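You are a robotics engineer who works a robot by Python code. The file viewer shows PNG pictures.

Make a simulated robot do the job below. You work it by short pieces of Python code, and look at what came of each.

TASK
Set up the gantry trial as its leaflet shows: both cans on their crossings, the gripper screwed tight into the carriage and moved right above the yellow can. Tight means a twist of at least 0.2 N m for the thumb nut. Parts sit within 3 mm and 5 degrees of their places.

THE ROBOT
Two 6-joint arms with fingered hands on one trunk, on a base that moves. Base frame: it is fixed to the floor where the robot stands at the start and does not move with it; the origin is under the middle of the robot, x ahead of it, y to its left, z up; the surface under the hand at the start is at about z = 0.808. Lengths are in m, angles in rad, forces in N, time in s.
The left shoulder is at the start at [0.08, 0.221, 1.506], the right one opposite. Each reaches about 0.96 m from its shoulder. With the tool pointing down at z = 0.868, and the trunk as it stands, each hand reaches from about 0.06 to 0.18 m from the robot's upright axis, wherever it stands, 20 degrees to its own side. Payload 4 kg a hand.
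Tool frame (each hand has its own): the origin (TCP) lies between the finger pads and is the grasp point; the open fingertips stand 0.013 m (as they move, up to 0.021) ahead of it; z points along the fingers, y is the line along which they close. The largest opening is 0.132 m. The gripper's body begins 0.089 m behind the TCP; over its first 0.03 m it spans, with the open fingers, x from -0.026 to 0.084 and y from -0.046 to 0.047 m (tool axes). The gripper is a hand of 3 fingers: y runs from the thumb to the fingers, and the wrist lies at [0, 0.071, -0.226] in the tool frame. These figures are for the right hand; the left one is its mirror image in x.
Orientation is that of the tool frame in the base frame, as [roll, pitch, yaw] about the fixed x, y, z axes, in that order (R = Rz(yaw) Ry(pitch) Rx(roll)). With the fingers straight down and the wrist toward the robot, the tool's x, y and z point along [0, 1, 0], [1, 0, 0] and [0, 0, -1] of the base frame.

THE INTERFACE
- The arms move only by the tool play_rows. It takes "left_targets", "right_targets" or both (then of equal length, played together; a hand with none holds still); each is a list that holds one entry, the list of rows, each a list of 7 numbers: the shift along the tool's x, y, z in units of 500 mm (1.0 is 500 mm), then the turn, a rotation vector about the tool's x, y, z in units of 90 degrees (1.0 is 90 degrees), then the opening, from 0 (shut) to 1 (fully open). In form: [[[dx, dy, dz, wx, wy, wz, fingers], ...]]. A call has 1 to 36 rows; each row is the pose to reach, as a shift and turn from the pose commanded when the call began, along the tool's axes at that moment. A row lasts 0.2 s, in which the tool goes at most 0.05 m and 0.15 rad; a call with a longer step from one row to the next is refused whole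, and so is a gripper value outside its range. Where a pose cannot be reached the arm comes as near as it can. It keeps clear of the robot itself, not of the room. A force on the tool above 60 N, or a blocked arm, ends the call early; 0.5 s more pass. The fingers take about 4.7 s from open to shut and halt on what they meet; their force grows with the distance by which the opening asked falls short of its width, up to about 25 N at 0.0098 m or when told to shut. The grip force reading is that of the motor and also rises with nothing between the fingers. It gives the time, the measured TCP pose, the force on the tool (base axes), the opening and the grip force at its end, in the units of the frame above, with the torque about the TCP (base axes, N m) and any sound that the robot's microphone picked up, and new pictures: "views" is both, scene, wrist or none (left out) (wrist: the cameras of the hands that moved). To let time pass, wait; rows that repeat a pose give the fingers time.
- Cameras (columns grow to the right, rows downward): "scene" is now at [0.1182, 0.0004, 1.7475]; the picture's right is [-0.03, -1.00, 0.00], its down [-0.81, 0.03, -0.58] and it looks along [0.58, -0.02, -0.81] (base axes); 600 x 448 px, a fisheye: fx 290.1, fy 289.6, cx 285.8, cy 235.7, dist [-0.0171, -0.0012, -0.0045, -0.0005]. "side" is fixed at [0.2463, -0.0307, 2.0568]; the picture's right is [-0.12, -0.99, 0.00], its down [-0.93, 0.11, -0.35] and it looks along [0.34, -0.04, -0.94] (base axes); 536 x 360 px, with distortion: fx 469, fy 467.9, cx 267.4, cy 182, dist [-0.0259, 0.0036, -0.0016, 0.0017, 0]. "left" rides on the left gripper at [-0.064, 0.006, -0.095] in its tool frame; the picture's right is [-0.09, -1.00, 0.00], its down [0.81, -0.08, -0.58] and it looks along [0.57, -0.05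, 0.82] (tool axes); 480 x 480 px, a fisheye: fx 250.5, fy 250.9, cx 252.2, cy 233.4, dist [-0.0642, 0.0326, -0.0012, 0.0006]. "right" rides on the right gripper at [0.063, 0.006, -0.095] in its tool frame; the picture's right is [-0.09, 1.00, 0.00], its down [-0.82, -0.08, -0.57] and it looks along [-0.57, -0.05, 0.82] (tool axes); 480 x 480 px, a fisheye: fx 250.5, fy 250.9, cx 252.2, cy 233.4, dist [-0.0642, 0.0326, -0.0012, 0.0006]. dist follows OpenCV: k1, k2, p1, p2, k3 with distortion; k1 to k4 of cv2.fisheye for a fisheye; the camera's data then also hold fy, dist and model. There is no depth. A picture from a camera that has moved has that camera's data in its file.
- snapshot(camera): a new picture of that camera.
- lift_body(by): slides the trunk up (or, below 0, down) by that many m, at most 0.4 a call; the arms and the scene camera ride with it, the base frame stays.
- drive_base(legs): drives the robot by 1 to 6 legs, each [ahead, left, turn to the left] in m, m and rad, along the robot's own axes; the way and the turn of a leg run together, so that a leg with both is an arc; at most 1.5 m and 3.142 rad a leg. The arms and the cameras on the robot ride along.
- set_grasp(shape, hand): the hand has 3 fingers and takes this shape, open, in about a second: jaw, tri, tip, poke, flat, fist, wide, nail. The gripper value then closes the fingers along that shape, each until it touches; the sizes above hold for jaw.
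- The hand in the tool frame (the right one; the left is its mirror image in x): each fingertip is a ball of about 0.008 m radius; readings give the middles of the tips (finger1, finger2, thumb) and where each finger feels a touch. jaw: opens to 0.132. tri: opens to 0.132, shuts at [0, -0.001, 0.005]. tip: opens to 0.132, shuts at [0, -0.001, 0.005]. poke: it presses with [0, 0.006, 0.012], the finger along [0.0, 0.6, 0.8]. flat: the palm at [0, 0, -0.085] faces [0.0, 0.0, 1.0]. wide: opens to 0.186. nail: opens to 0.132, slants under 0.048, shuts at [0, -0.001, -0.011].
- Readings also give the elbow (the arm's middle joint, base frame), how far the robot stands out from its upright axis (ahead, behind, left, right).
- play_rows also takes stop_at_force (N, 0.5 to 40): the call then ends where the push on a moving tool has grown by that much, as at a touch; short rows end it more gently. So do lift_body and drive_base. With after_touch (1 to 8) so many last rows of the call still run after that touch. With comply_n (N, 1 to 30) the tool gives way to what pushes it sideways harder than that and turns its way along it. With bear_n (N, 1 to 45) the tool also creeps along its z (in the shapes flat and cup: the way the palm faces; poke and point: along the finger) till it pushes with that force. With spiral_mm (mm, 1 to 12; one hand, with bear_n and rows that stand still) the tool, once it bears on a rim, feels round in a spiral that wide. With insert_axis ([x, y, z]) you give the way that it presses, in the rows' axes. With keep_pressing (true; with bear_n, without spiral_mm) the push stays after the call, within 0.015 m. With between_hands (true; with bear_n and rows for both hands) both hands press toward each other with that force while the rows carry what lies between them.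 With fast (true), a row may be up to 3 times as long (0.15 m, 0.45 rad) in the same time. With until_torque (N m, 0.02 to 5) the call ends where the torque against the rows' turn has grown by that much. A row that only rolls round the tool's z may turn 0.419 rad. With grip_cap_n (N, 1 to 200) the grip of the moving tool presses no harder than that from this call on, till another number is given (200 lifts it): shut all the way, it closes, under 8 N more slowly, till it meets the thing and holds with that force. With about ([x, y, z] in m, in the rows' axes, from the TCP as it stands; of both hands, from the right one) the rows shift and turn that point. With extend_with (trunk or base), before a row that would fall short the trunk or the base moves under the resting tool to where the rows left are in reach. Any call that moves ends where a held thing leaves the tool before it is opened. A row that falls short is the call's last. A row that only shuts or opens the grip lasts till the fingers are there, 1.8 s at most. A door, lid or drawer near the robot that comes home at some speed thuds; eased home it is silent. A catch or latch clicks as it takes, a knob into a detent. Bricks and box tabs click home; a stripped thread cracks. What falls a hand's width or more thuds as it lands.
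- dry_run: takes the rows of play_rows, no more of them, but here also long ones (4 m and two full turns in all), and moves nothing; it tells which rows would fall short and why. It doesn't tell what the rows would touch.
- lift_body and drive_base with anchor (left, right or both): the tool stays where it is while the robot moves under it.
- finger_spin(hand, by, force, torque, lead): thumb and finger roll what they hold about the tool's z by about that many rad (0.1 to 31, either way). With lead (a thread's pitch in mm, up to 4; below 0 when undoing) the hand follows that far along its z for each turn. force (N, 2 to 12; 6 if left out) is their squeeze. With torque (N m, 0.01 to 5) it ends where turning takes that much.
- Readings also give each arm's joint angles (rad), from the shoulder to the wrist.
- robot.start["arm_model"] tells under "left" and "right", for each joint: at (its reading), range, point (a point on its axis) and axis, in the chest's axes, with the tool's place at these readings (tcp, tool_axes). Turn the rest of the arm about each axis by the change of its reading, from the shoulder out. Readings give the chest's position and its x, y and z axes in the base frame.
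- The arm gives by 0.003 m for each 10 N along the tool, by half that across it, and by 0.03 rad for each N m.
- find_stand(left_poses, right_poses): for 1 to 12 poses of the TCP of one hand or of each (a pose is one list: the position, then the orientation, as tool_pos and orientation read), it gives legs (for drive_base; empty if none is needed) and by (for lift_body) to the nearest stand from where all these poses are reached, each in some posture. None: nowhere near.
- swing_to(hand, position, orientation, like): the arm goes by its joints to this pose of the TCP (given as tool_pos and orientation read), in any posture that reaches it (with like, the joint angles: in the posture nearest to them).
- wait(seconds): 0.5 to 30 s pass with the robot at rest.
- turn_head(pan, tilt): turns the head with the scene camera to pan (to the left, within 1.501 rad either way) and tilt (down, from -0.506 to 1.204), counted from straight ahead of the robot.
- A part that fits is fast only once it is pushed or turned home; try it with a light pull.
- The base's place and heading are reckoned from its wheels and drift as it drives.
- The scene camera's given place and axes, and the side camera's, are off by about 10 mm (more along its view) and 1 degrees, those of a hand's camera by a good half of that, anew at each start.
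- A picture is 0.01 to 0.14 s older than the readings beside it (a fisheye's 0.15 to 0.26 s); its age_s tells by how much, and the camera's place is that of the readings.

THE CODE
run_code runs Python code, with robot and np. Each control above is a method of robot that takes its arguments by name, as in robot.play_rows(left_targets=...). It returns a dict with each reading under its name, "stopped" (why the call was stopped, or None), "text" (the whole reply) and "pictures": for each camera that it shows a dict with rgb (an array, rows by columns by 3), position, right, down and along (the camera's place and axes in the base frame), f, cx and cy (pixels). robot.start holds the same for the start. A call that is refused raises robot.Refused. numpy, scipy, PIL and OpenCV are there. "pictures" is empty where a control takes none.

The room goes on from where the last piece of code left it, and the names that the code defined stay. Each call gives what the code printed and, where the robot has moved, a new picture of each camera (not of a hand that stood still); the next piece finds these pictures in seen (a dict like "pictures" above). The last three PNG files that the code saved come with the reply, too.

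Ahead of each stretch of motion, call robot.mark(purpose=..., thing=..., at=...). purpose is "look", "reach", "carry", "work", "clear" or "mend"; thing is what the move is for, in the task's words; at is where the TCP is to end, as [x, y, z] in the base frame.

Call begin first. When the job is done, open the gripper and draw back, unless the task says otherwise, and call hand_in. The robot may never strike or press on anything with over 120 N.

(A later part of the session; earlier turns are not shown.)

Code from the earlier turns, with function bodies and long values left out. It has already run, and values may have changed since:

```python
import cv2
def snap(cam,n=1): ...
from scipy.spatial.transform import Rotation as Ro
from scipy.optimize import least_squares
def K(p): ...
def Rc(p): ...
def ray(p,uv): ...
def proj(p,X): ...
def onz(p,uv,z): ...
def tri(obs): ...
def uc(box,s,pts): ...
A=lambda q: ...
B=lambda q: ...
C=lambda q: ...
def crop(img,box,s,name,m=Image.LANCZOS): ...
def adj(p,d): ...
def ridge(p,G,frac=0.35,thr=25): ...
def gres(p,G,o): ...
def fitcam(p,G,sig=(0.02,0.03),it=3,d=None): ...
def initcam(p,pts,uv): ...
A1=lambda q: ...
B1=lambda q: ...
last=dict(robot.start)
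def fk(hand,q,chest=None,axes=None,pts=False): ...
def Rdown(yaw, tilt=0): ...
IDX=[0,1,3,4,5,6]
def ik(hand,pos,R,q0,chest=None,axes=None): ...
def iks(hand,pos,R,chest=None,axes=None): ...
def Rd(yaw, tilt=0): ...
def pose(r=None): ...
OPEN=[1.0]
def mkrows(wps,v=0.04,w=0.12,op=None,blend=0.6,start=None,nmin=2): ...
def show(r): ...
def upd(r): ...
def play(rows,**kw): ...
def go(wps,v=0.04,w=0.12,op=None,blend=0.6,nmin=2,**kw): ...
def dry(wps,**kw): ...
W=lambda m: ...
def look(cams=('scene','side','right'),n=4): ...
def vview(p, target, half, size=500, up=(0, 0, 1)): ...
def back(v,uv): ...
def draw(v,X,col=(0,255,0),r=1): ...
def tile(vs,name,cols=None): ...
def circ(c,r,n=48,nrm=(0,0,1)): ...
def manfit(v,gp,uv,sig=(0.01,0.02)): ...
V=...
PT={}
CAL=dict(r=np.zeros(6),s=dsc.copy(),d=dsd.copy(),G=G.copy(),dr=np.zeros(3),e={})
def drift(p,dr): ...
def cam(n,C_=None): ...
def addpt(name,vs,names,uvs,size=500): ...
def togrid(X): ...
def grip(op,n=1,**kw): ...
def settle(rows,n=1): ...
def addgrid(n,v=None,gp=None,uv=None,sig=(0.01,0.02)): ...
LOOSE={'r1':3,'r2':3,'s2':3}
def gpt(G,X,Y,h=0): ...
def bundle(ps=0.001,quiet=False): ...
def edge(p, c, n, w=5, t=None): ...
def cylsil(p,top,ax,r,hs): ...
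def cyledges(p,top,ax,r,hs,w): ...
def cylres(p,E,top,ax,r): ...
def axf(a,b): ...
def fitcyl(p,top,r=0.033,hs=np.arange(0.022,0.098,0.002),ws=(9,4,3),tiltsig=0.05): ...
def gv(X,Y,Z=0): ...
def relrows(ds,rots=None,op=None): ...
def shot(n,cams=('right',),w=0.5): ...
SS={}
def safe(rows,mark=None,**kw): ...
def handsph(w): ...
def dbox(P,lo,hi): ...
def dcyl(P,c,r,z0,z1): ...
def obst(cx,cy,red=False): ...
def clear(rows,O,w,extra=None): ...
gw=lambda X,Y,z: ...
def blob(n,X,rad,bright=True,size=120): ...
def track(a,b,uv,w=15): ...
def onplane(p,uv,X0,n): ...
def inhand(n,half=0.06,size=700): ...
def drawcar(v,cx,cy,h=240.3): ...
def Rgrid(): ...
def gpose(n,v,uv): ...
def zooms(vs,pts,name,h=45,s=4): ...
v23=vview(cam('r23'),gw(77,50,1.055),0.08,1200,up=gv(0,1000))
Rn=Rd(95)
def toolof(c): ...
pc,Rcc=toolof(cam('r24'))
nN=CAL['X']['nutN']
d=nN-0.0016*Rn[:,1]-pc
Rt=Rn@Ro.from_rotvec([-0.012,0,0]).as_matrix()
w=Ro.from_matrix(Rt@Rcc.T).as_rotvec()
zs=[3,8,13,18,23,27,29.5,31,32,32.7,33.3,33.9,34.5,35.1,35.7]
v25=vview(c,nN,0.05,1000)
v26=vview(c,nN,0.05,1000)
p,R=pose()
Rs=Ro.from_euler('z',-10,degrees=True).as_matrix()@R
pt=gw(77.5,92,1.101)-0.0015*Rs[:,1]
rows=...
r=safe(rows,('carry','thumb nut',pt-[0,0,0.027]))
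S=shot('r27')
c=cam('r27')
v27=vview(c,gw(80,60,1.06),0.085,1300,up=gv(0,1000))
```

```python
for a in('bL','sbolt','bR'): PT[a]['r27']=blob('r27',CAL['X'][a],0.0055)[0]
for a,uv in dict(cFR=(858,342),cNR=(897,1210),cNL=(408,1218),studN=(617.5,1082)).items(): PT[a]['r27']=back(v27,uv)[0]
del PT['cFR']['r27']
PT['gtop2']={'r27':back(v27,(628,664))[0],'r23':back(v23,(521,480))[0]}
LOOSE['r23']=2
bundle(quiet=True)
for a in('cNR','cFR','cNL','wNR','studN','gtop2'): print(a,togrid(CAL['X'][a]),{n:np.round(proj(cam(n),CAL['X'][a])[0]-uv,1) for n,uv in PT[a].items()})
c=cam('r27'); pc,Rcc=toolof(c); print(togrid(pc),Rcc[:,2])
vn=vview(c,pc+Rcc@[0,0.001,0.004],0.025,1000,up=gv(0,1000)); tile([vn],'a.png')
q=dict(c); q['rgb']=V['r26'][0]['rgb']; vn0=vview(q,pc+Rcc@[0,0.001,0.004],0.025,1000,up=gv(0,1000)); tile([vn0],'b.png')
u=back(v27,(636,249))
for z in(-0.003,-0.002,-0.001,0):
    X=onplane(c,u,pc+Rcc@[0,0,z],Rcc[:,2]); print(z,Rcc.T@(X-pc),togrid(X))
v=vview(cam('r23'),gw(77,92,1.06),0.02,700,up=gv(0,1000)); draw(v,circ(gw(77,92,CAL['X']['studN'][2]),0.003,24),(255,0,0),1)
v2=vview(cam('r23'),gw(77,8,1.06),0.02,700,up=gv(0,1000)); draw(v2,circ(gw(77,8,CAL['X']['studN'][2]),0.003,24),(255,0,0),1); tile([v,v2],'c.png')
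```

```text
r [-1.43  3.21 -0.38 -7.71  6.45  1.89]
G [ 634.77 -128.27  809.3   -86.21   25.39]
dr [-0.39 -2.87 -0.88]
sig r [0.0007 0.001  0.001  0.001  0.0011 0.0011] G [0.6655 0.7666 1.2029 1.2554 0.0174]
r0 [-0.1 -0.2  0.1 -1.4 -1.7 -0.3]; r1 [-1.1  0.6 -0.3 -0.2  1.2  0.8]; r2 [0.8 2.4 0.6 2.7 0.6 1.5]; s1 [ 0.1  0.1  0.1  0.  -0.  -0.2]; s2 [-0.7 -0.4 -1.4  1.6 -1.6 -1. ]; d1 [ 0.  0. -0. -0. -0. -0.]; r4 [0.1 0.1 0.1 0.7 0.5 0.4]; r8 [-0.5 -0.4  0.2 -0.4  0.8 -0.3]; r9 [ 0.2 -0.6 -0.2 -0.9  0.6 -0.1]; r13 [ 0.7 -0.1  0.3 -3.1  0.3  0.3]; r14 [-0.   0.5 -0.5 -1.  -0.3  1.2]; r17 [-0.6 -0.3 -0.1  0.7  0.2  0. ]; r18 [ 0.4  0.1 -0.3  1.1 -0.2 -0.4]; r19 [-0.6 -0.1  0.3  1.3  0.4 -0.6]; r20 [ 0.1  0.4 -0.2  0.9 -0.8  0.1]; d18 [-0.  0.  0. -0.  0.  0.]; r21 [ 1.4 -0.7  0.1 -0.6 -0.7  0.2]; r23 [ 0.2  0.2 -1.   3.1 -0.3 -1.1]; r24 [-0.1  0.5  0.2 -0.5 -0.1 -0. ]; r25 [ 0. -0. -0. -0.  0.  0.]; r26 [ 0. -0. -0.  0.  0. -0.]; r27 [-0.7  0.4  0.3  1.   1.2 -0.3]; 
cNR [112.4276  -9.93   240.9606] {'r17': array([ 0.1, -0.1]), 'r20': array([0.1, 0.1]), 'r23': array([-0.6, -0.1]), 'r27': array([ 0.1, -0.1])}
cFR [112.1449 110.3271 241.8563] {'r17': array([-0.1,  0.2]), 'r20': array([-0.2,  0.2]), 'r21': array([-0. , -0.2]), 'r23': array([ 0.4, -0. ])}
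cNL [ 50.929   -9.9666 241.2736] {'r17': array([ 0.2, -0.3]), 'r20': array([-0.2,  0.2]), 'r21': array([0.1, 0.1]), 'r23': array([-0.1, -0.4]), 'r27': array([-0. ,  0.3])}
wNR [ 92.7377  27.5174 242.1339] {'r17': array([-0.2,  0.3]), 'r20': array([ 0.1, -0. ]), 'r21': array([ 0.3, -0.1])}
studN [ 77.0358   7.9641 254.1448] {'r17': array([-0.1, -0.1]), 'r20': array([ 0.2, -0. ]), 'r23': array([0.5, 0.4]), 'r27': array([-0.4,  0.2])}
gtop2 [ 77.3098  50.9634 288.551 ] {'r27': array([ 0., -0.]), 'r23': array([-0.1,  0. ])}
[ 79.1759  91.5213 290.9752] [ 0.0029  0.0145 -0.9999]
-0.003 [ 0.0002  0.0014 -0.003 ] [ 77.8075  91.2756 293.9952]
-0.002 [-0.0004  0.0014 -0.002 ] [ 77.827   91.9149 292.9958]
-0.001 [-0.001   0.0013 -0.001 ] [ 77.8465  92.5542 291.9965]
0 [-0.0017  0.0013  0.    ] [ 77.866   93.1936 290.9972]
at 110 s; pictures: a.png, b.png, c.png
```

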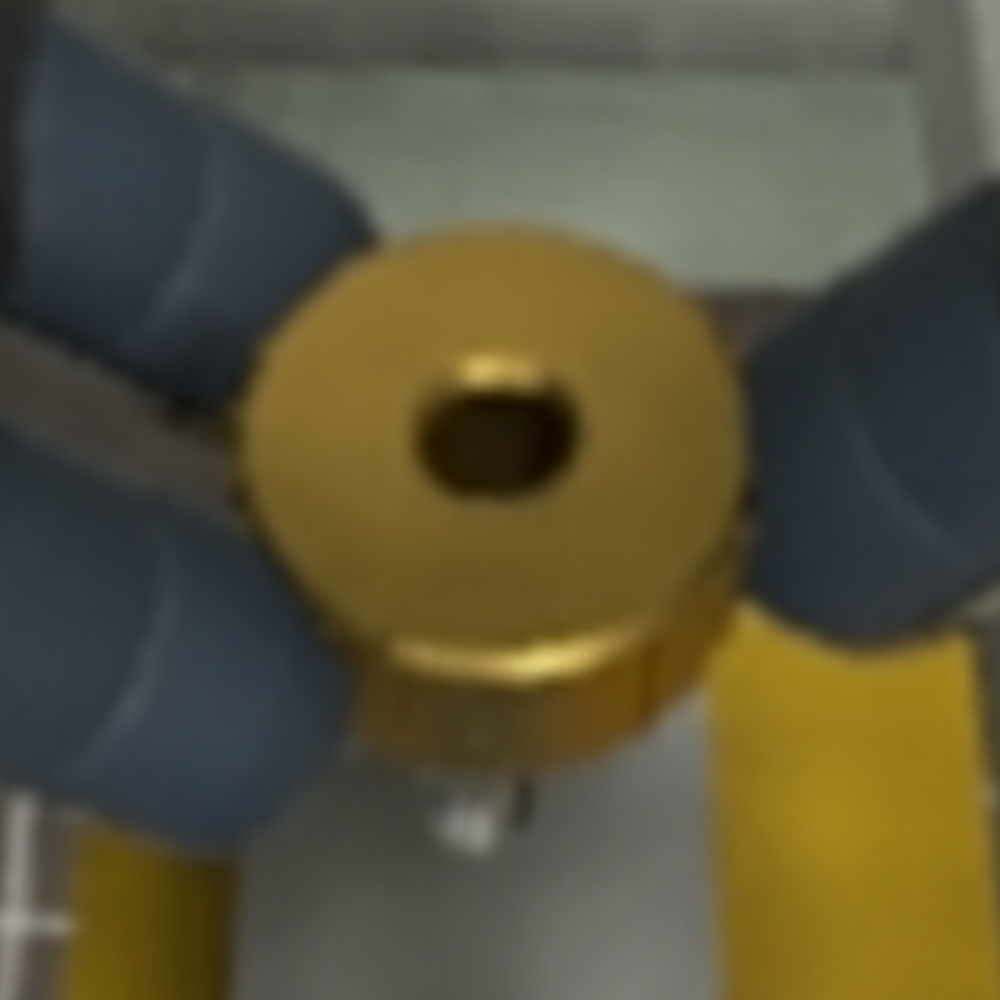

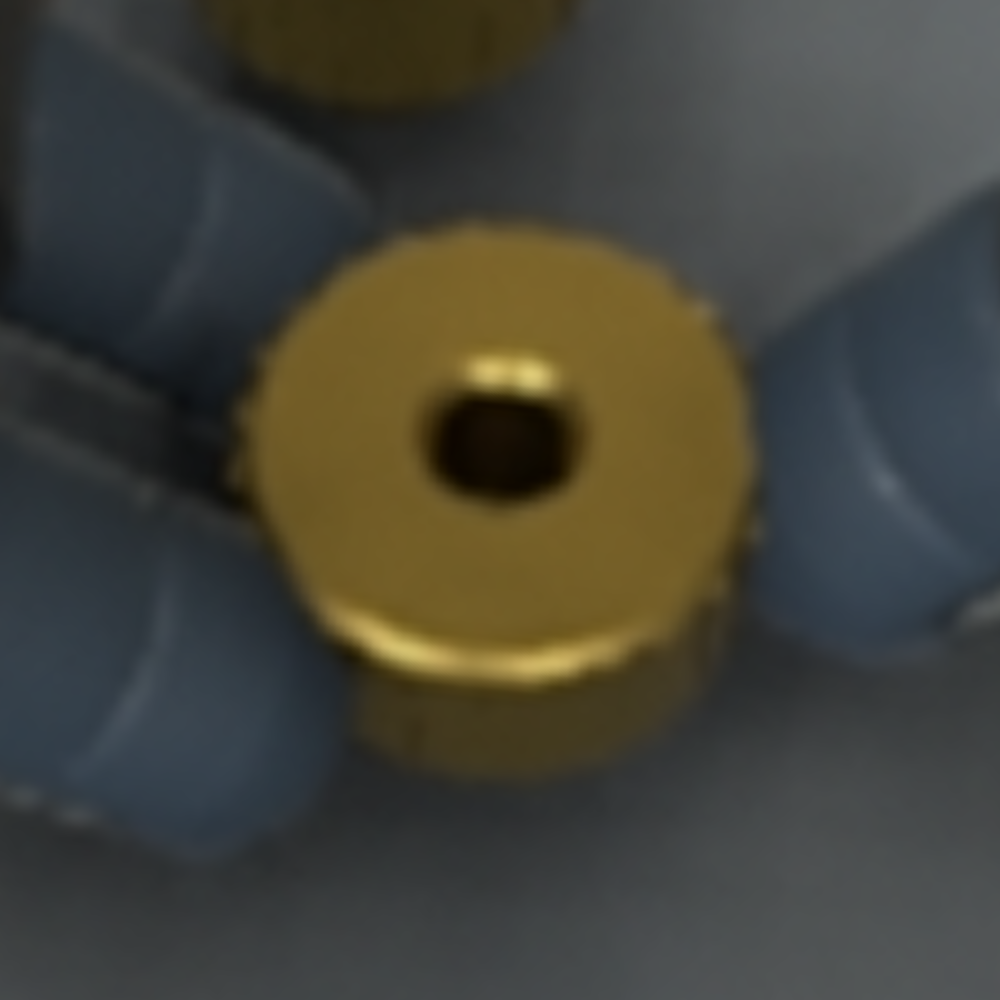

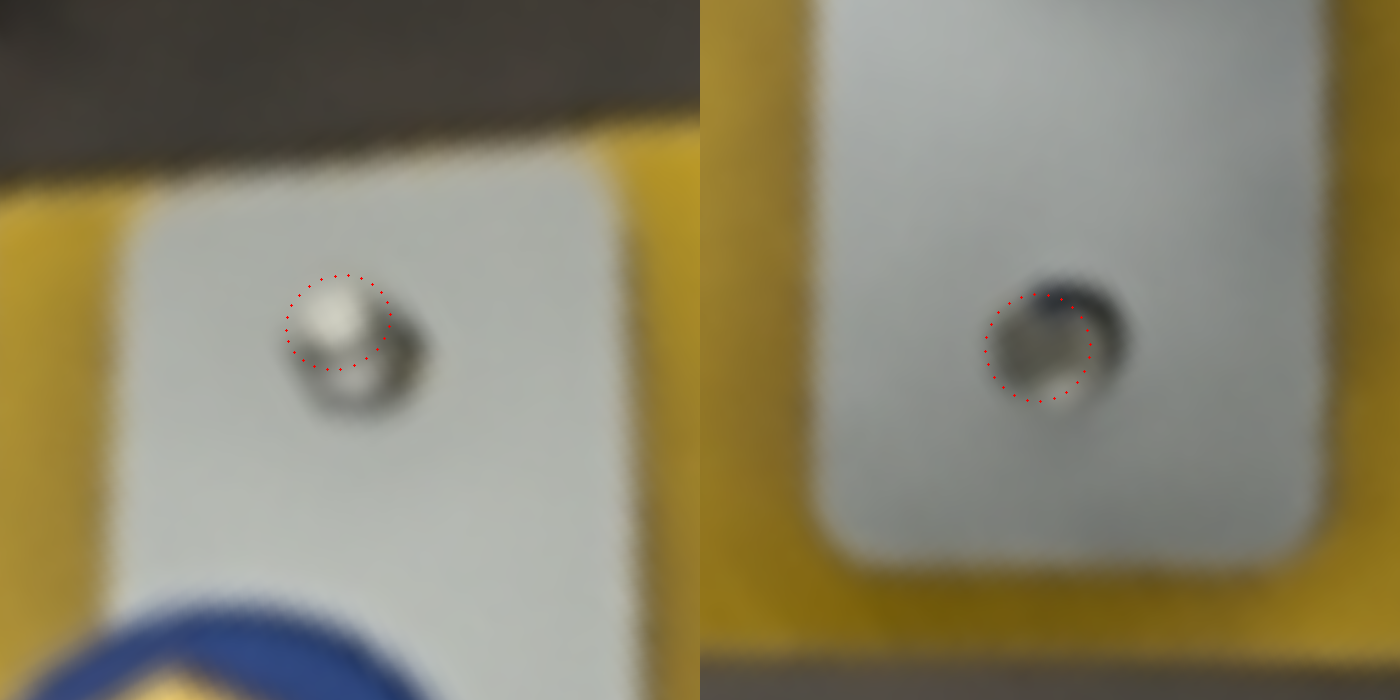

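```python
w=np.cross(Rcc[:,2],[0.001,0.005,-1]); d=gv(-0.9,0.2)
zs=[3,8,13,18,22,24.5,26,27,27.7,28.4,29,29.6,30.2,30.8,31.4,32]
r=play(relrows([d*min(1,(i+1)/3)+[0,0,-z/1000] for i,z in enumerate(zs)],[w*min(1,(i+1)/3) for i in range(len(zs))]),stop_at_force=2.5)
S=shot('r28'); c=addgrid('r28',sig=(0.002,0.005)); c=cam('r28')
v28=vview(c,gw(80,60,1.06),0.085,1300,up=gv(0,1000)); draw(v28,[CAL['X'][a] for a in('cNR','cFR','cNL','studN','gtop2')],(255,0,0)); tile([v28],'a.png')
```

```text
t 112.4 stop: stopped in row 10 (right hand): the force on the tool changed by as much as was asked; the commanded pose now lies on the row's line, as far along as the tool got | pos [ 0.7214 -0.2139  1.0761] rpy [3.137, 0.0, 3.052] F [0.5, 0.5, 1.8] M [0.0, 0.0, 0.01] w 0.019 g 8.8 q [ 0.42  0.38  0.    1.7  -0.66 -1.76 -2.14]
   right_touch : [[0.0074, 0.0117, 0.0052], [-0.007, 0.0111, 0.0047], [0.0007, -0.011, 0.0028]]
   right joints allow a turn about the tool's z of : [0.349, -0.873]
   stopped in row 10 (right hand) : the force on the tool changed by as much as was asked; the commanded pose now lies on the row's line, as far along as the tool got
t 112.9 stop: None | pos [ 0.7212 -0.2138  1.0761] rpy [3.137, 0.0, 3.052] F [1.8, -0.4, 0.9] M [0.04, 0.02, -0.01] w 0.019 g 8.7 q [ 0.42  0.38  0.    1.7  -0.66 -1.76 -2.14]
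   left_mean force : [-0.19, -0.21, -0.06]
   right_mean force : [1.26, -0.17, 1.54]
   right_touch : [[0.008, 0.0116, 0.0053], [-0.0075, 0.0108, 0.0053], [0.0013, -0.0109, 0.003]]
r28 [ 0.0004 -0.0002  0.0002 -0.      0.0016 -0.0005] 6 0.13570146537112704
at 113 s; pictures: scene, right, side, a.png
```

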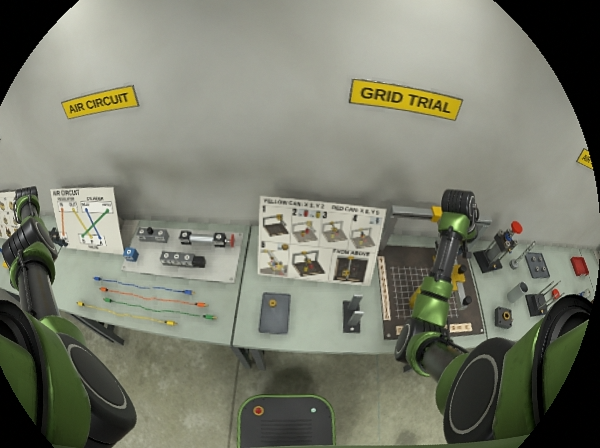

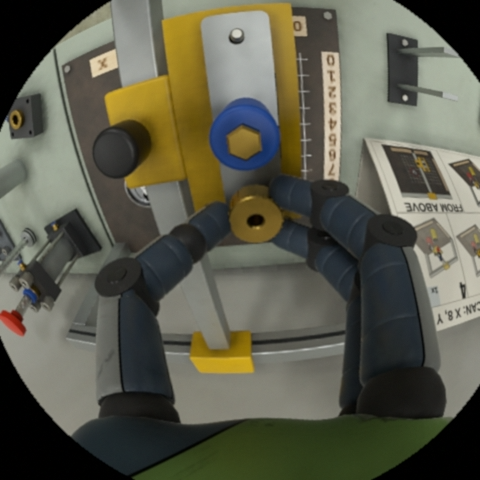

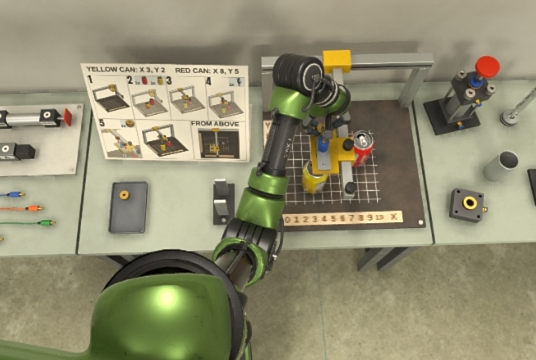

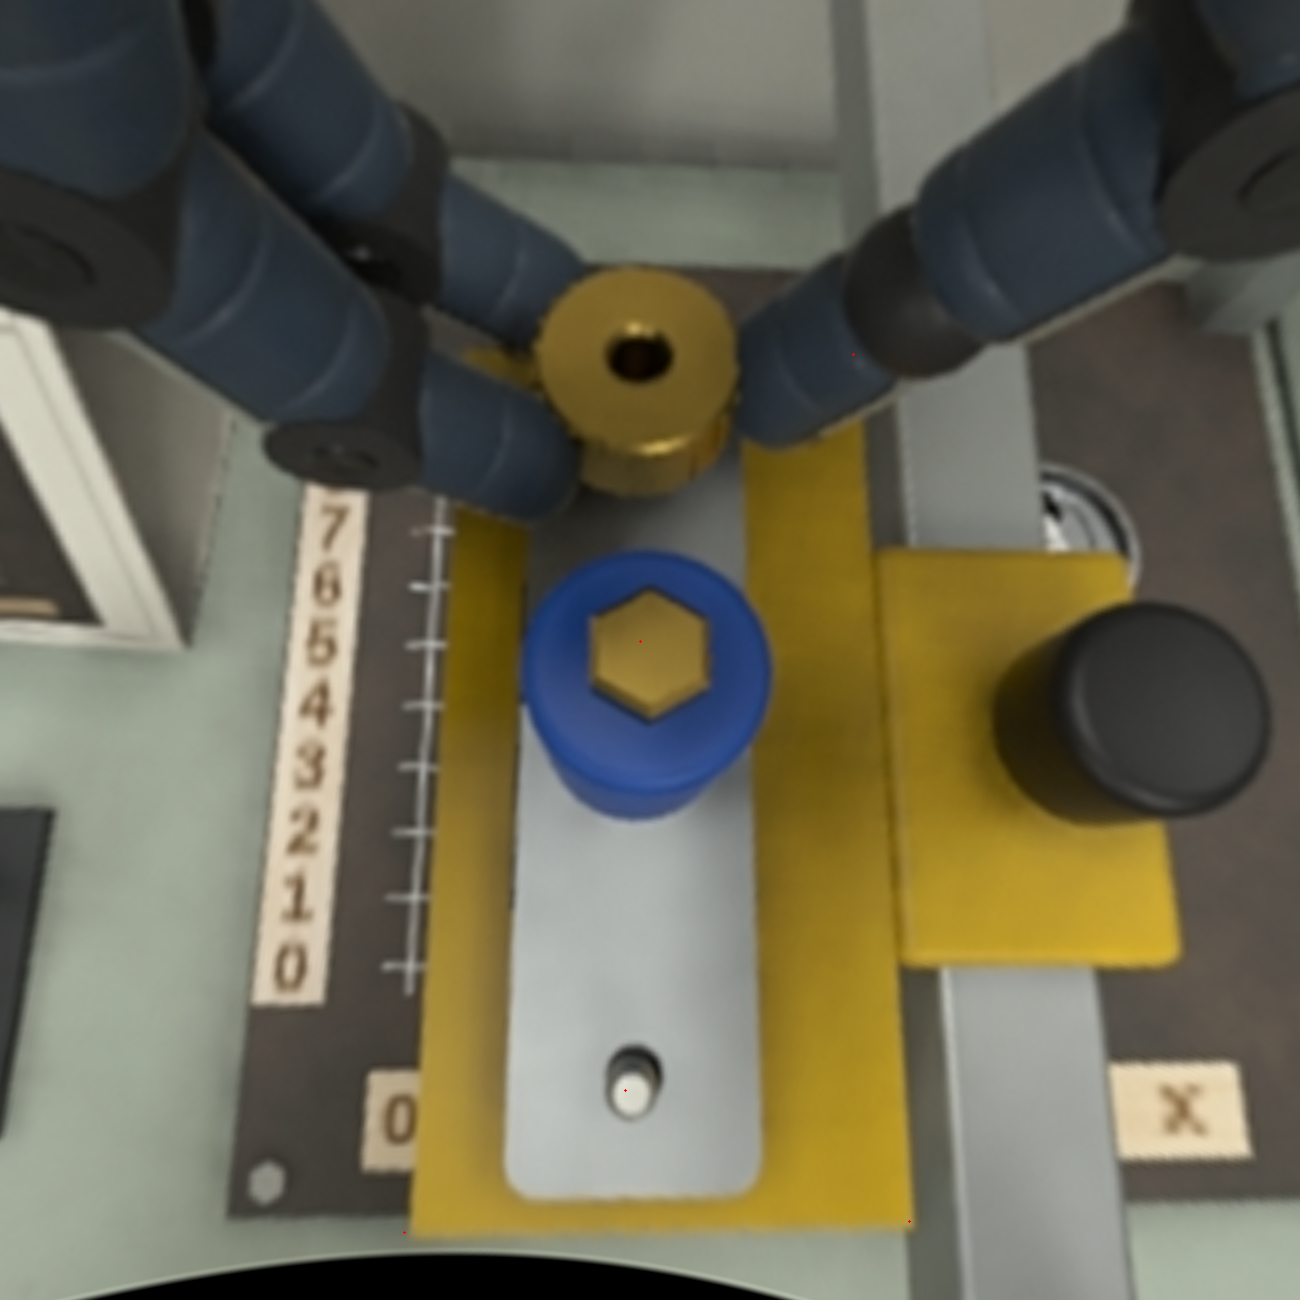

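```python
def register(n,v,car,fixed=('bL','sbolt','bR'),show=True):
    # camera pose from fixed landmarks + grid; carriage shift from its features
    c0=cam(n); uf=np.array([blob(n,CAL['X'][a],0.0055)[0] for a in fixed]); Xf=np.array([CAL['X'][a] for a in fixed])
    uc_=back(v,list(car.values())); Xc=np.array([CAL['X'][a] for a in car]); o=V[n][3]
    def f(x):
        c=adj(c0,x[:6]); r=[(proj(c,Xf)-uf).ravel()/0.3,(proj(c,Xc+gv(x[6]*1000,x[7]*1000))-uc_).ravel()/0.4,x[:3]/0.001,x[3:6]/0.003]
        if o is not None and len(o): r.append(gres(c,CAL['G'],o)/0.4)
        return np.concatenate(r)
    s=least_squares(f,np.zeros(8),x_scale=0.001,loss='soft_l1'); print('reg',np.round(s.x*1000,2),np.round(s.fun[:2*len(fixed)+2*len(car)],1)); return adj(c0,s.x[:6]),s.x[6:]*1000
c,sh=register('r28',v28,dict(cNR=(914,1226),cNL=(411,1237),studN=(631,1095),gtop2=(650,650)))
pc,Rcc=toolof(c); print(togrid(pc),Rcc[:,2])
u=back(v28,(640,353))
for z in(-0.004,-0.003,-0.002): X=onplane(c,u,pc+Rcc@[0,0,z],Rcc[:,2]); print(z,Rcc.T@(X-pc),togrid(X))
def nutview(n,half=0.022,size=660):
    q=dict(cam('r27')); a,b=toolof(q); q['rgb']=V[n][0]['rgb']; return vview(q,a+b@[0,0.001,0.004],half,size,up=gv(0,1000))
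tile([nutview('r27'),nutview('r28')],'a.png')
```

```text
reg [ 0.46  0.31 -0.21 -0.47  1.09 -0.09  0.29 -0.42] [-0.2  0.   0.   0.1  0.7 -0.1 -0.4 -0.2 -0.   0.3 -0.8 -0.3  0.9  0.2]
[ 78.2239  91.5613 266.9391] [ 0.0017  0.006  -1.    ]
-0.004 [ 0.0003  0.0009 -0.004 ] [ 77.3215  91.2495 270.9443]
-0.003 [-0.0003  0.0009 -0.003 ] [ 77.355   91.8945 269.9448]
-0.002 [-0.001   0.0008 -0.002 ] [ 77.3885  92.5395 268.9454]
at 113 s; pictures: a.png
```

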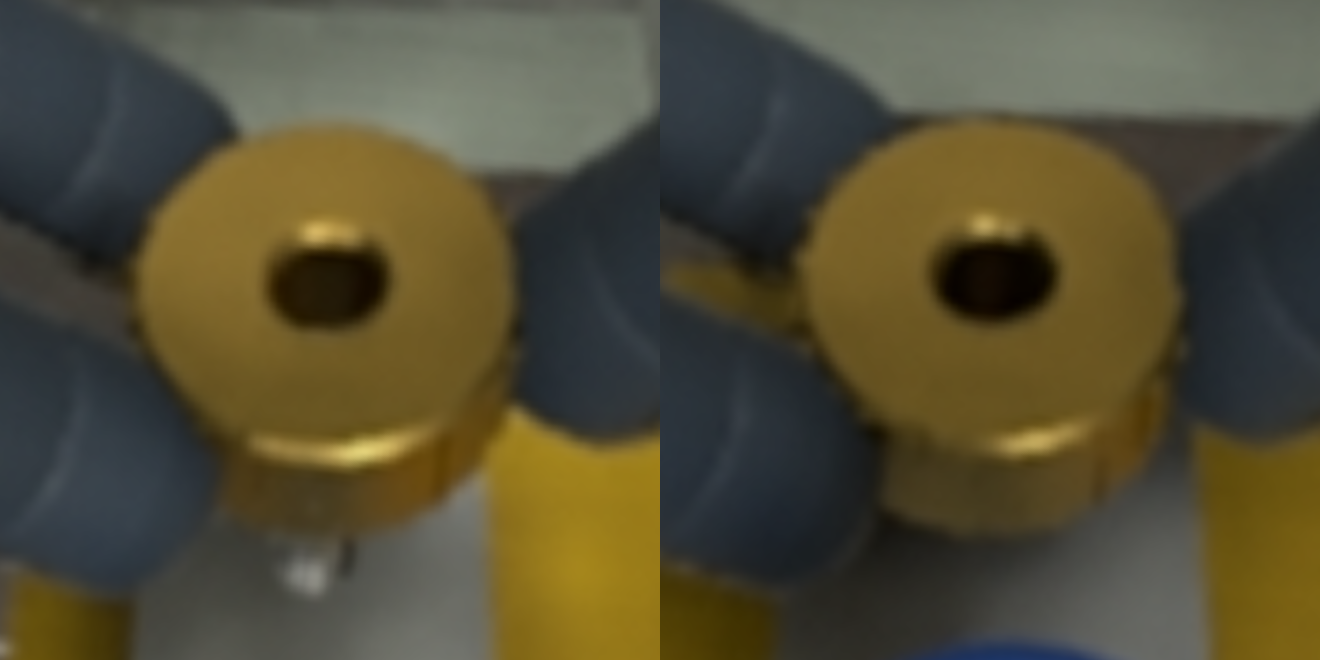

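```python
c25=cam('r25'); Xn=onz(c25,back(v25,(496,504)),0.8225)[0]
dirn=(c25['position']-Xn)*[1,1,0]; dirn/=np.linalg.norm(dirn)
print('nut height',0.8225-onplane(c25,back(v25,(497,672)),Xn+0.0127*dirn,dirn)[2])
robot.mark(purpose='work',thing='thumb nut',at=(pose()[0]-[0,0,0.008]).tolist())
r=play(relrows([gv(0,0.35),gv(0,0.7),gv(0,0.7),gv(0,0.7)]),bear_n=3)
S=shot('r29'); tile([nutview('r28'),nutview('r29')],'a.png')
print(cam('r29')['position']-cam('r28')['position'])
```

```text
nut height 0.012683794916633517
t 113.9 stop: None | pos [ 0.7213 -0.2138  1.0759] rpy [3.137, 0.0, 3.052] F [0.1, 0.4, 2.7] M [0.05, 0.03, -0.02] w 0.0189 g 9.2 q [ 0.42  0.38  0.    1.7  -0.66 -1.76 -2.14]
   left_mean force : [-0.1, -0.4, 0.18]
   right_mean force : [1.49, -0.71, 2.48]
   right_touch : [[0.0073, 0.0106, 0.0052], [-0.0068, 0.0111, 0.0051], [0.001, -0.0103, 0.0035]]
   right joints allow a turn about the tool's z of : [0.349, -0.873]
t 114.4 stop: None | pos [ 0.7213 -0.2138  1.0759] rpy [3.137, 0.0, 3.052] F [1.6, -0.5, 2.6] M [0.04, -0.01, -0.02] w 0.0189 g 8.8 q [ 0.42  0.38  0.    1.7  -0.66 -1.76 -2.14]
   left_mean force : [-0.18, -0.08, 0.05]
   right_mean force : [1.18, -0.18, 2.34]
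   right_touch : [[0.0076, 0.0118, 0.0051], [-0.0076, 0.0117, 0.0047], [0.0009, -0.0107, 0.0034]]
[ 0.0001  0.0001 -0.0002]
at 114 s; pictures: scene, side, a.png
```

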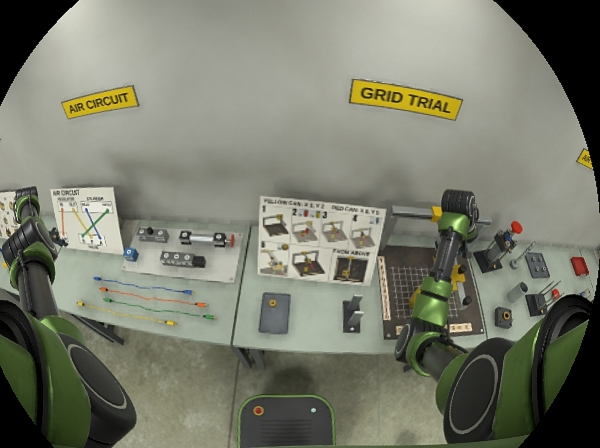

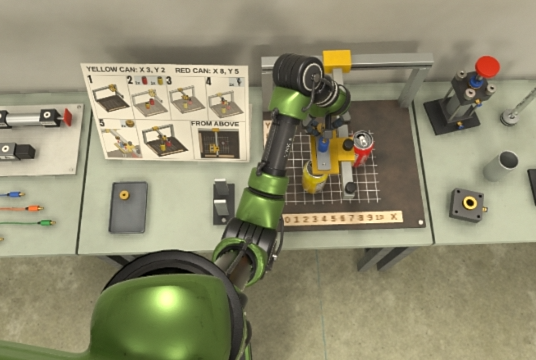

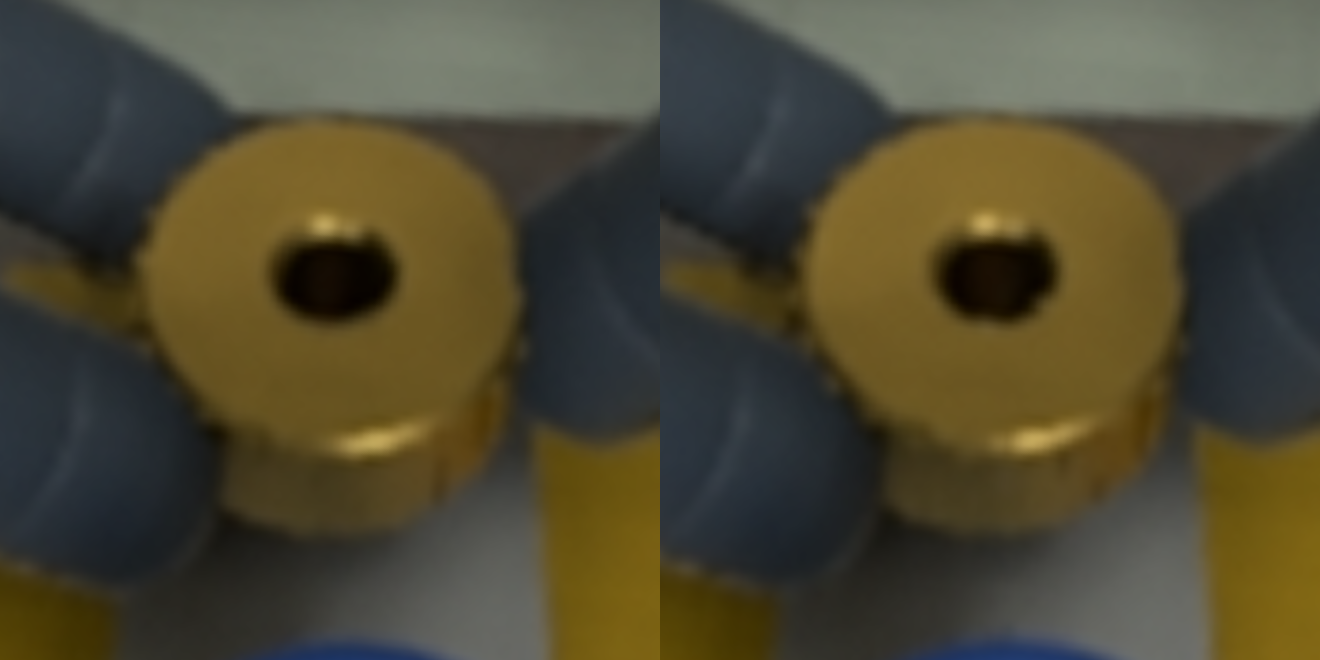

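```python
r=robot.finger_spin(hand='right',by=6.3,force=6,torque=0.1,lead=1.0); upd(r); print(r['text'][-900:])
S=shot('r30'); tile([nutview('r29'),nutview('r30')],'a.png')
print(cam('r30')['position']-cam('r29')['position'])
```

```text
t 175.3 stop: None | pos [ 0.7198 -0.2131  1.0715] rpy [-3.127, 0.0, 3.061] F [-0.5, 0.0, -0.3] M [0.0, 0.0, 0.0] w 0.0261 g 0.0 q [ 0.41  0.37  0.    1.7  -0.67 -1.74 -2.13]
   left_mean force : [-0.05, 0.27, -0.1]
   right_mean force : [-0.12, -0.21, 0.47]
   fingers rolled : 5.76
   strokes : 11
06, -0.0756, 0.0039]]
left_joint angles: [0.853, 1.234, 0.0, 0.243, -0.541, -1.925, -0.927]
left_elbow: [0.5152, 0.7728, 1.4156]
right_tool_pos: [0.7198, -0.2131, 1.0715]
right_orientation: [-3.127, 0.0, 3.061]
right_ft_force: [-0.5, 0.0, -0.3]
right_mean force: [-0.12, -0.21, 0.47]
right_moment: [0.0, 0.0, 0.0]
right_width: 0.0261
right_grip_force: 0.0
right_shape: tip
right_fingertips: [[0.0123, 0.0207, 0.0047], [-0.0121, 0.0211, 0.0047], [-0.0001, -0.0221, 0.0042]]
right_joint angles: [0.414, 0.368, 0.0, 1.696, -0.674, -1.74, -2.135]
right_elbow: [0.4282, -0.0131, 1.167]
trunk travel left (down, up): [-0.757, 0.083]
robot x, y, heading: [0.194, 0.2762, -0.004]
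stands out: [0.613, 0.29, 0.807, 0.554]
chest position: [0.1973, 0.2794, 1.5043]
chest axes: [[1.0, -0.0015, -0.0028], [0.0015, 1.0, -0.001], [0.0028, 0.001, 1.0]]
head pan, tilt: [-0.033, 0.944]
fingers rolled: 5.76
strokes: 11
t 175.8 stop: None | pos [ 0.7199 -0.2132  1.0714] rpy [-3.127, 0.0, 3.061] F [-0.2, -0.4, -0.6] M [-0.01, 0.01, -0.04] w 0.0272 g 0.0 q [ 0.41  0.37  0.    1.7  -0.67 -1.74 -2.13]
   left_mean force : [0.22, 0.35, 0.15]
   right_mean force : [-0.18, 0.21, -0.05]
[ 0.0011  0.0011 -0.0043]
at 176 s; pictures: scene, right, side, a.png
```

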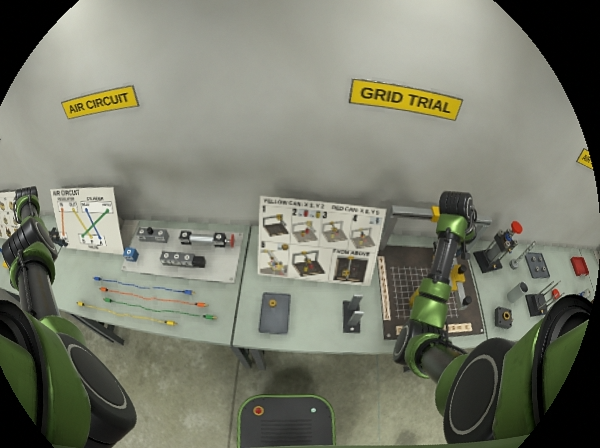

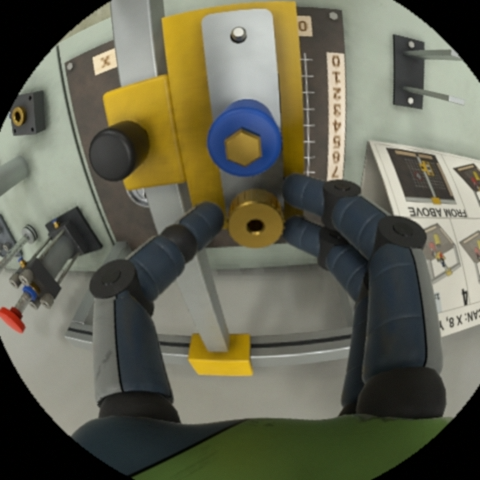

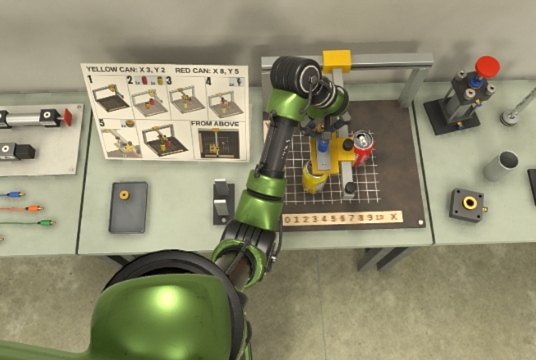

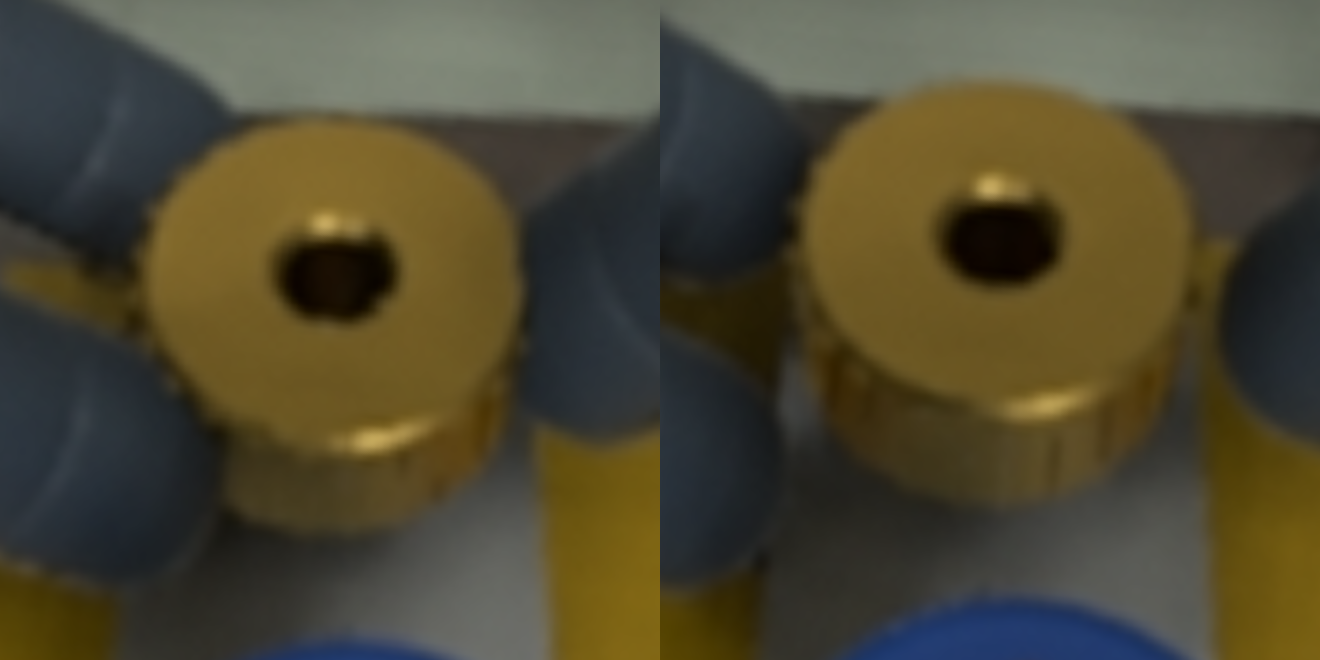

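```python
def warp_track(nref,cref,n,X,half=0.008,size=96,c=None):
    # find landmark X in view n by matching a top-down patch with the reference view
    c=c or cam(n); s=(np.arange(size)-size/2)/size*2*half*1000; gx,gy=np.meshgrid(s,-s)
    P_=X+gx.reshape(-1,1)*gv(1,0)+gy.reshape(-1,1)*gv(0,1)
    def pat(cc):
        m=proj(cc,P_).reshape(size,size,2).astype(np.float32); return cv2.remap(cc['rgb'],m[...,0],m[...,1],cv2.INTER_CUBIC).astype(np.float32)
    a,b=pat(cref),pat(c); k=size//5
    m=cv2.matchTemplate(b,a[k:-k,k:-k],cv2.TM_CCOEFF_NORMED); iy,ix=np.unravel_index(m.argmax(),m.shape)
    d=np.array([ix-k,-(iy-k)])*2*half*1000/size
    return proj(c,X+gv(*d))[0],m.max()
c28,sh28=register('r28',v28,dict(cNR=(914,1226),cNL=(411,1237),studN=(631,1095),gtop2=(650,650)))
REF={a:onz(c28,back(v28,uv),CAL['X'][a][2])[0] for a,uv in dict(cNR=(914,1226),cNL=(411,1237),gtop2=(650,650)).items()}
for a,uv,h in(('ycN',(1181,962),0.2435),('flL',(512,1190),0.2465),('flR',(752,1188),0.2465)):
    REF[a]=onz(c28,back(v28,uv),CAL['G'][2]+h)[0]; CAL['X'][a]=REF[a]-gv(*sh28)
def reg2(n,feats=None,fixed=('bL','sbolt','bR')):
    c0=cam(n); idv=dict(c0); idv['src']=c0; car={}
    for a in (feats or REF):
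        u,q=warp_track('r28',c28,n,REF[a],half=0.014 if a=='gtop2' else 0.01)
        if q>0.7: car[a]=u
    return register(n,idv,car,fixed)
def nutz(n,c,uv,Y):
    u=back(nutview(n),uv); X=onplane(c,u,gw(0,Y,1),gv(0,1000)); a,b=toolof(c); print(n,'nut top',togrid(X),'tool',togrid(a),'in tool',b.T@(X-a),'z',b[:,2])
for n,uv in(('r29',(336,267)),('r30',(340,229))):
    c,sh=reg2(n); nutz(n,c,uv,92.1+sh[1])
```

```text
reg [ 0.46  0.31 -0.21 -0.47  1.09 -0.09  0.29 -0.42] [-0.2  0.   0.   0.1  0.7 -0.1 -0.4 -0.2 -0.   0.3 -0.8 -0.3  0.9  0.2]
reg [ 0.53  0.4  -0.18 -0.01  0.92 -0.35  0.29 -0.3 ] [-0.2 -0.1 -0.1  0.3  0.9 -0.2 -0.5 -0.5  0.   0.2  1.3  0.4  0.3 -0.  -0.9 -0.1 -0.4 -0.2]
r29 nut top [ 77.2161  91.8012 270.3212] tool [ 78.0892  91.6877 266.7381] in tool [-0.0001  0.0009 -0.0036] z [ 0.0011  0.0057 -1.    ]
reg [ 0.56 -0.35 -0.42  2.53  2.57  0.54  0.1   0.44] [-0.2 -0.1 -0.8  0.5  1.6 -1.  -0.5  0.5  0.1 -3.2  0.7  0.4  0.4  0.1 -0.6 -1.9 -0.   0.8]
r30 nut top [ 77.1172  92.5378 269.3183] tool [ 77.9957  91.9082 262.2407] in tool [-0.0006  0.0008 -0.0071] z [-0.0015 -0.0125 -0.9999]
at 176 s; pictures: none, as the robot has not moved
```

```python
import time; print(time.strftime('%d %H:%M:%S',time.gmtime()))
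OPEN[0]=W(0.027); w=np.cross(toolof(c)[1][:,2],[0,0,-1])
r=play(relrows([gv(0.2,0.4,2),gv(0.4,0.6,3.5)],[w/2,w]))
z0=pose()[0]
r=robot.finger_spin(hand='right',by=12,force=6); upd(r)
S=shot('r31'); tile([nutview('r30'),nutview('r31')],'a.png'); print(pose()[0]-z0); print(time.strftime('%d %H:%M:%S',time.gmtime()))
```

```text
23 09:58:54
t 176.6 stop: None | pos [ 0.7207 -0.2147  1.0747] rpy [-3.14, 0.006, 3.063] F [-0.2, 0.4, 0.9] M [-0.03, -0.03, 0.03] w 0.0272 g 0.0 q [ 0.42  0.38  0.    1.7  -0.66 -1.75 -2.14]
   right joints allow a turn about the tool's z of : [0.349, -0.873]
t 236.9 stop: None | pos [ 0.7208 -0.2155  1.0731] rpy [-3.123, 0.0, 3.082] F [0.0, -0.1, -0.1] M [-0.01, -0.02, 0.02] w 0.0215 g 0.0 q [ 0.41  0.37  0.    1.7  -0.67 -1.73 -2.15]
   left_mean force : [0.11, 0.08, 0.13]
   right_mean force : [-1.16, -0.1, -0.22]
   fingers rolled : 5.76
   strokes : 11
t 237.4 stop: None | pos [ 0.7208 -0.2156  1.0729] rpy [-3.123, 0.0, 3.082] F [0.7, 0.0, 1.0] M [0.01, 0.02, -0.02] w 0.0218 g 0.0 q [ 0.41  0.37  0.    1.7  -0.67 -1.73 -2.15]
   left_mean force : [0.28, -0.04, 0.23]
   right_mean force : [-0.19, -0.05, 0.44]
[ 0.0001 -0.0009 -0.0018]
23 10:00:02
at 237 s; pictures: scene, right, side, a.png
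```

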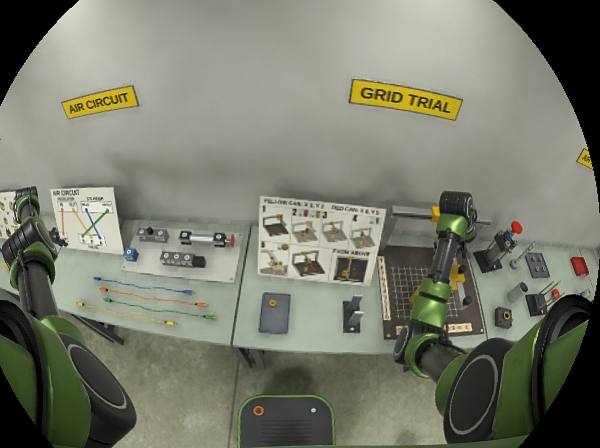

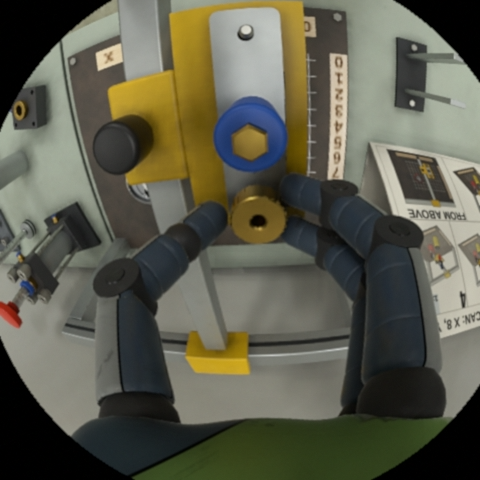

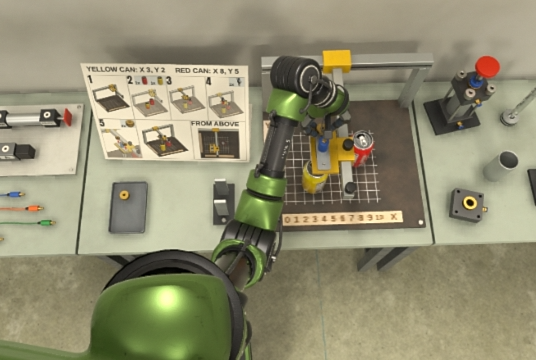

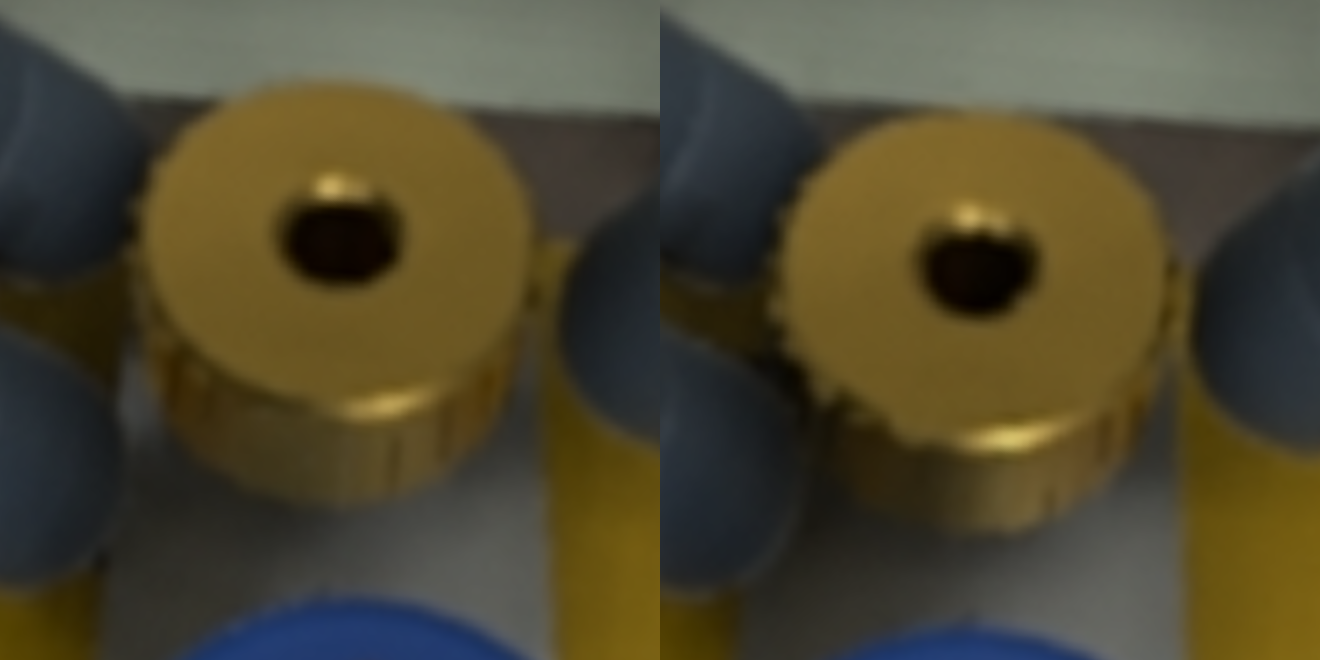

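```python
c,sh=reg2('r31'); nutz('r31',c,(318,259),92.1+sh[1])
for n in('r29','r30','r31'): print(n,togrid(toolof(cam(n))[0]),togrid(SS[n]['pose'][0]))
for yaw in(40,50,60,70,85,100,115,125,135):
    q,e=ik('right',gw(78,92,1.072),Rd(yaw),last['right_joint angles']); q2,e2=ik('right',gw(78,8,1.072),Rd(yaw),last['right_joint angles']); print(yaw,np.round(q[IDX],2),round(e,3),np.round(q2[IDX],2),round(e2,3))
v=vview(c,gw(80,60,1.06),0.085,1100,up=gv(0,1000)); draw(v,[CAL['X'][a] for a in('cNR','cFR','cNL','studN','gtop2','bL')],(255,0,0)); tile([v],'a.png')
```

```text
reg [-0.37 -0.59  0.26  0.38  1.57 -1.31 -0.25  0.22] [-0.6  0.1 -0.6  0.3  1.3 -0.7  0.1  0.2  0.5 -4.   0.2  0.2  0.3  0.8 -0.8 -3.7 -0.   1. ]
r31 nut top [ 76.7525  92.3209 268.6213] tool [ 78.9117  92.7504 263.4704] in tool [ 0.0004  0.0021 -0.0052] z [-0.0004 -0.0185 -0.9998]
r29 [ 78.6987  91.4079 266.3482] [ 77.7592  93.5693 266.5955]
r30 [ 78.9142  92.6108 262.2646] [ 77.282   92.1228 262.0955]
r31 [ 78.7333  93.1279 264.0437] [ 79.5956  93.2261 263.5955]
40 [ 0.44  0.5   1.42 -0.74 -2.01 -1.49] 0.046 [ 0.51  0.25  1.78 -0.78 -2.01 -1.62] 0.056
50 [ 0.42  0.48  1.49 -0.77 -2.01 -1.64] 0.019 [ 0.48  0.26  1.81 -0.79 -2.01 -1.76] 0.029
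60 [ 0.41  0.46  1.55 -0.77 -1.98 -1.78] 0.0 [ 0.47  0.26  1.85 -0.79 -2.01 -1.9 ] 0.002
70 [ 0.4   0.43  1.6  -0.74 -1.88 -1.92] 0.0 [ 0.47  0.24  1.89 -0.75 -1.92 -2.03] 0.0
85 [ 0.41  0.38  1.67 -0.67 -1.75 -2.13] 0.0 [ 0.48  0.19  1.95 -0.65 -1.78 -2.22] 0.0
100 [ 0.43  0.34  1.74 -0.56 -1.62 -2.34] 0.0 [ 0.5   0.16  2.   -0.53 -1.66 -2.43] 0.0
115 [ 0.46  0.31  1.78 -0.42 -1.52 -2.57] 0.0 [ 0.53  0.12  2.04 -0.37 -1.56 -2.66] 0.0
125 [ 0.48  0.29  1.81 -0.3  -1.47 -2.73] 0.0 [ 0.56  0.11  2.06 -0.25 -1.51 -2.82] 0.0
135 [ 0.5   0.28  1.82 -0.18 -1.43 -2.9 ] 0.0 [ 0.59  0.1   2.07 -0.12 -1.48 -2.98] 0.0
at 237 s; pictures: a.png
```

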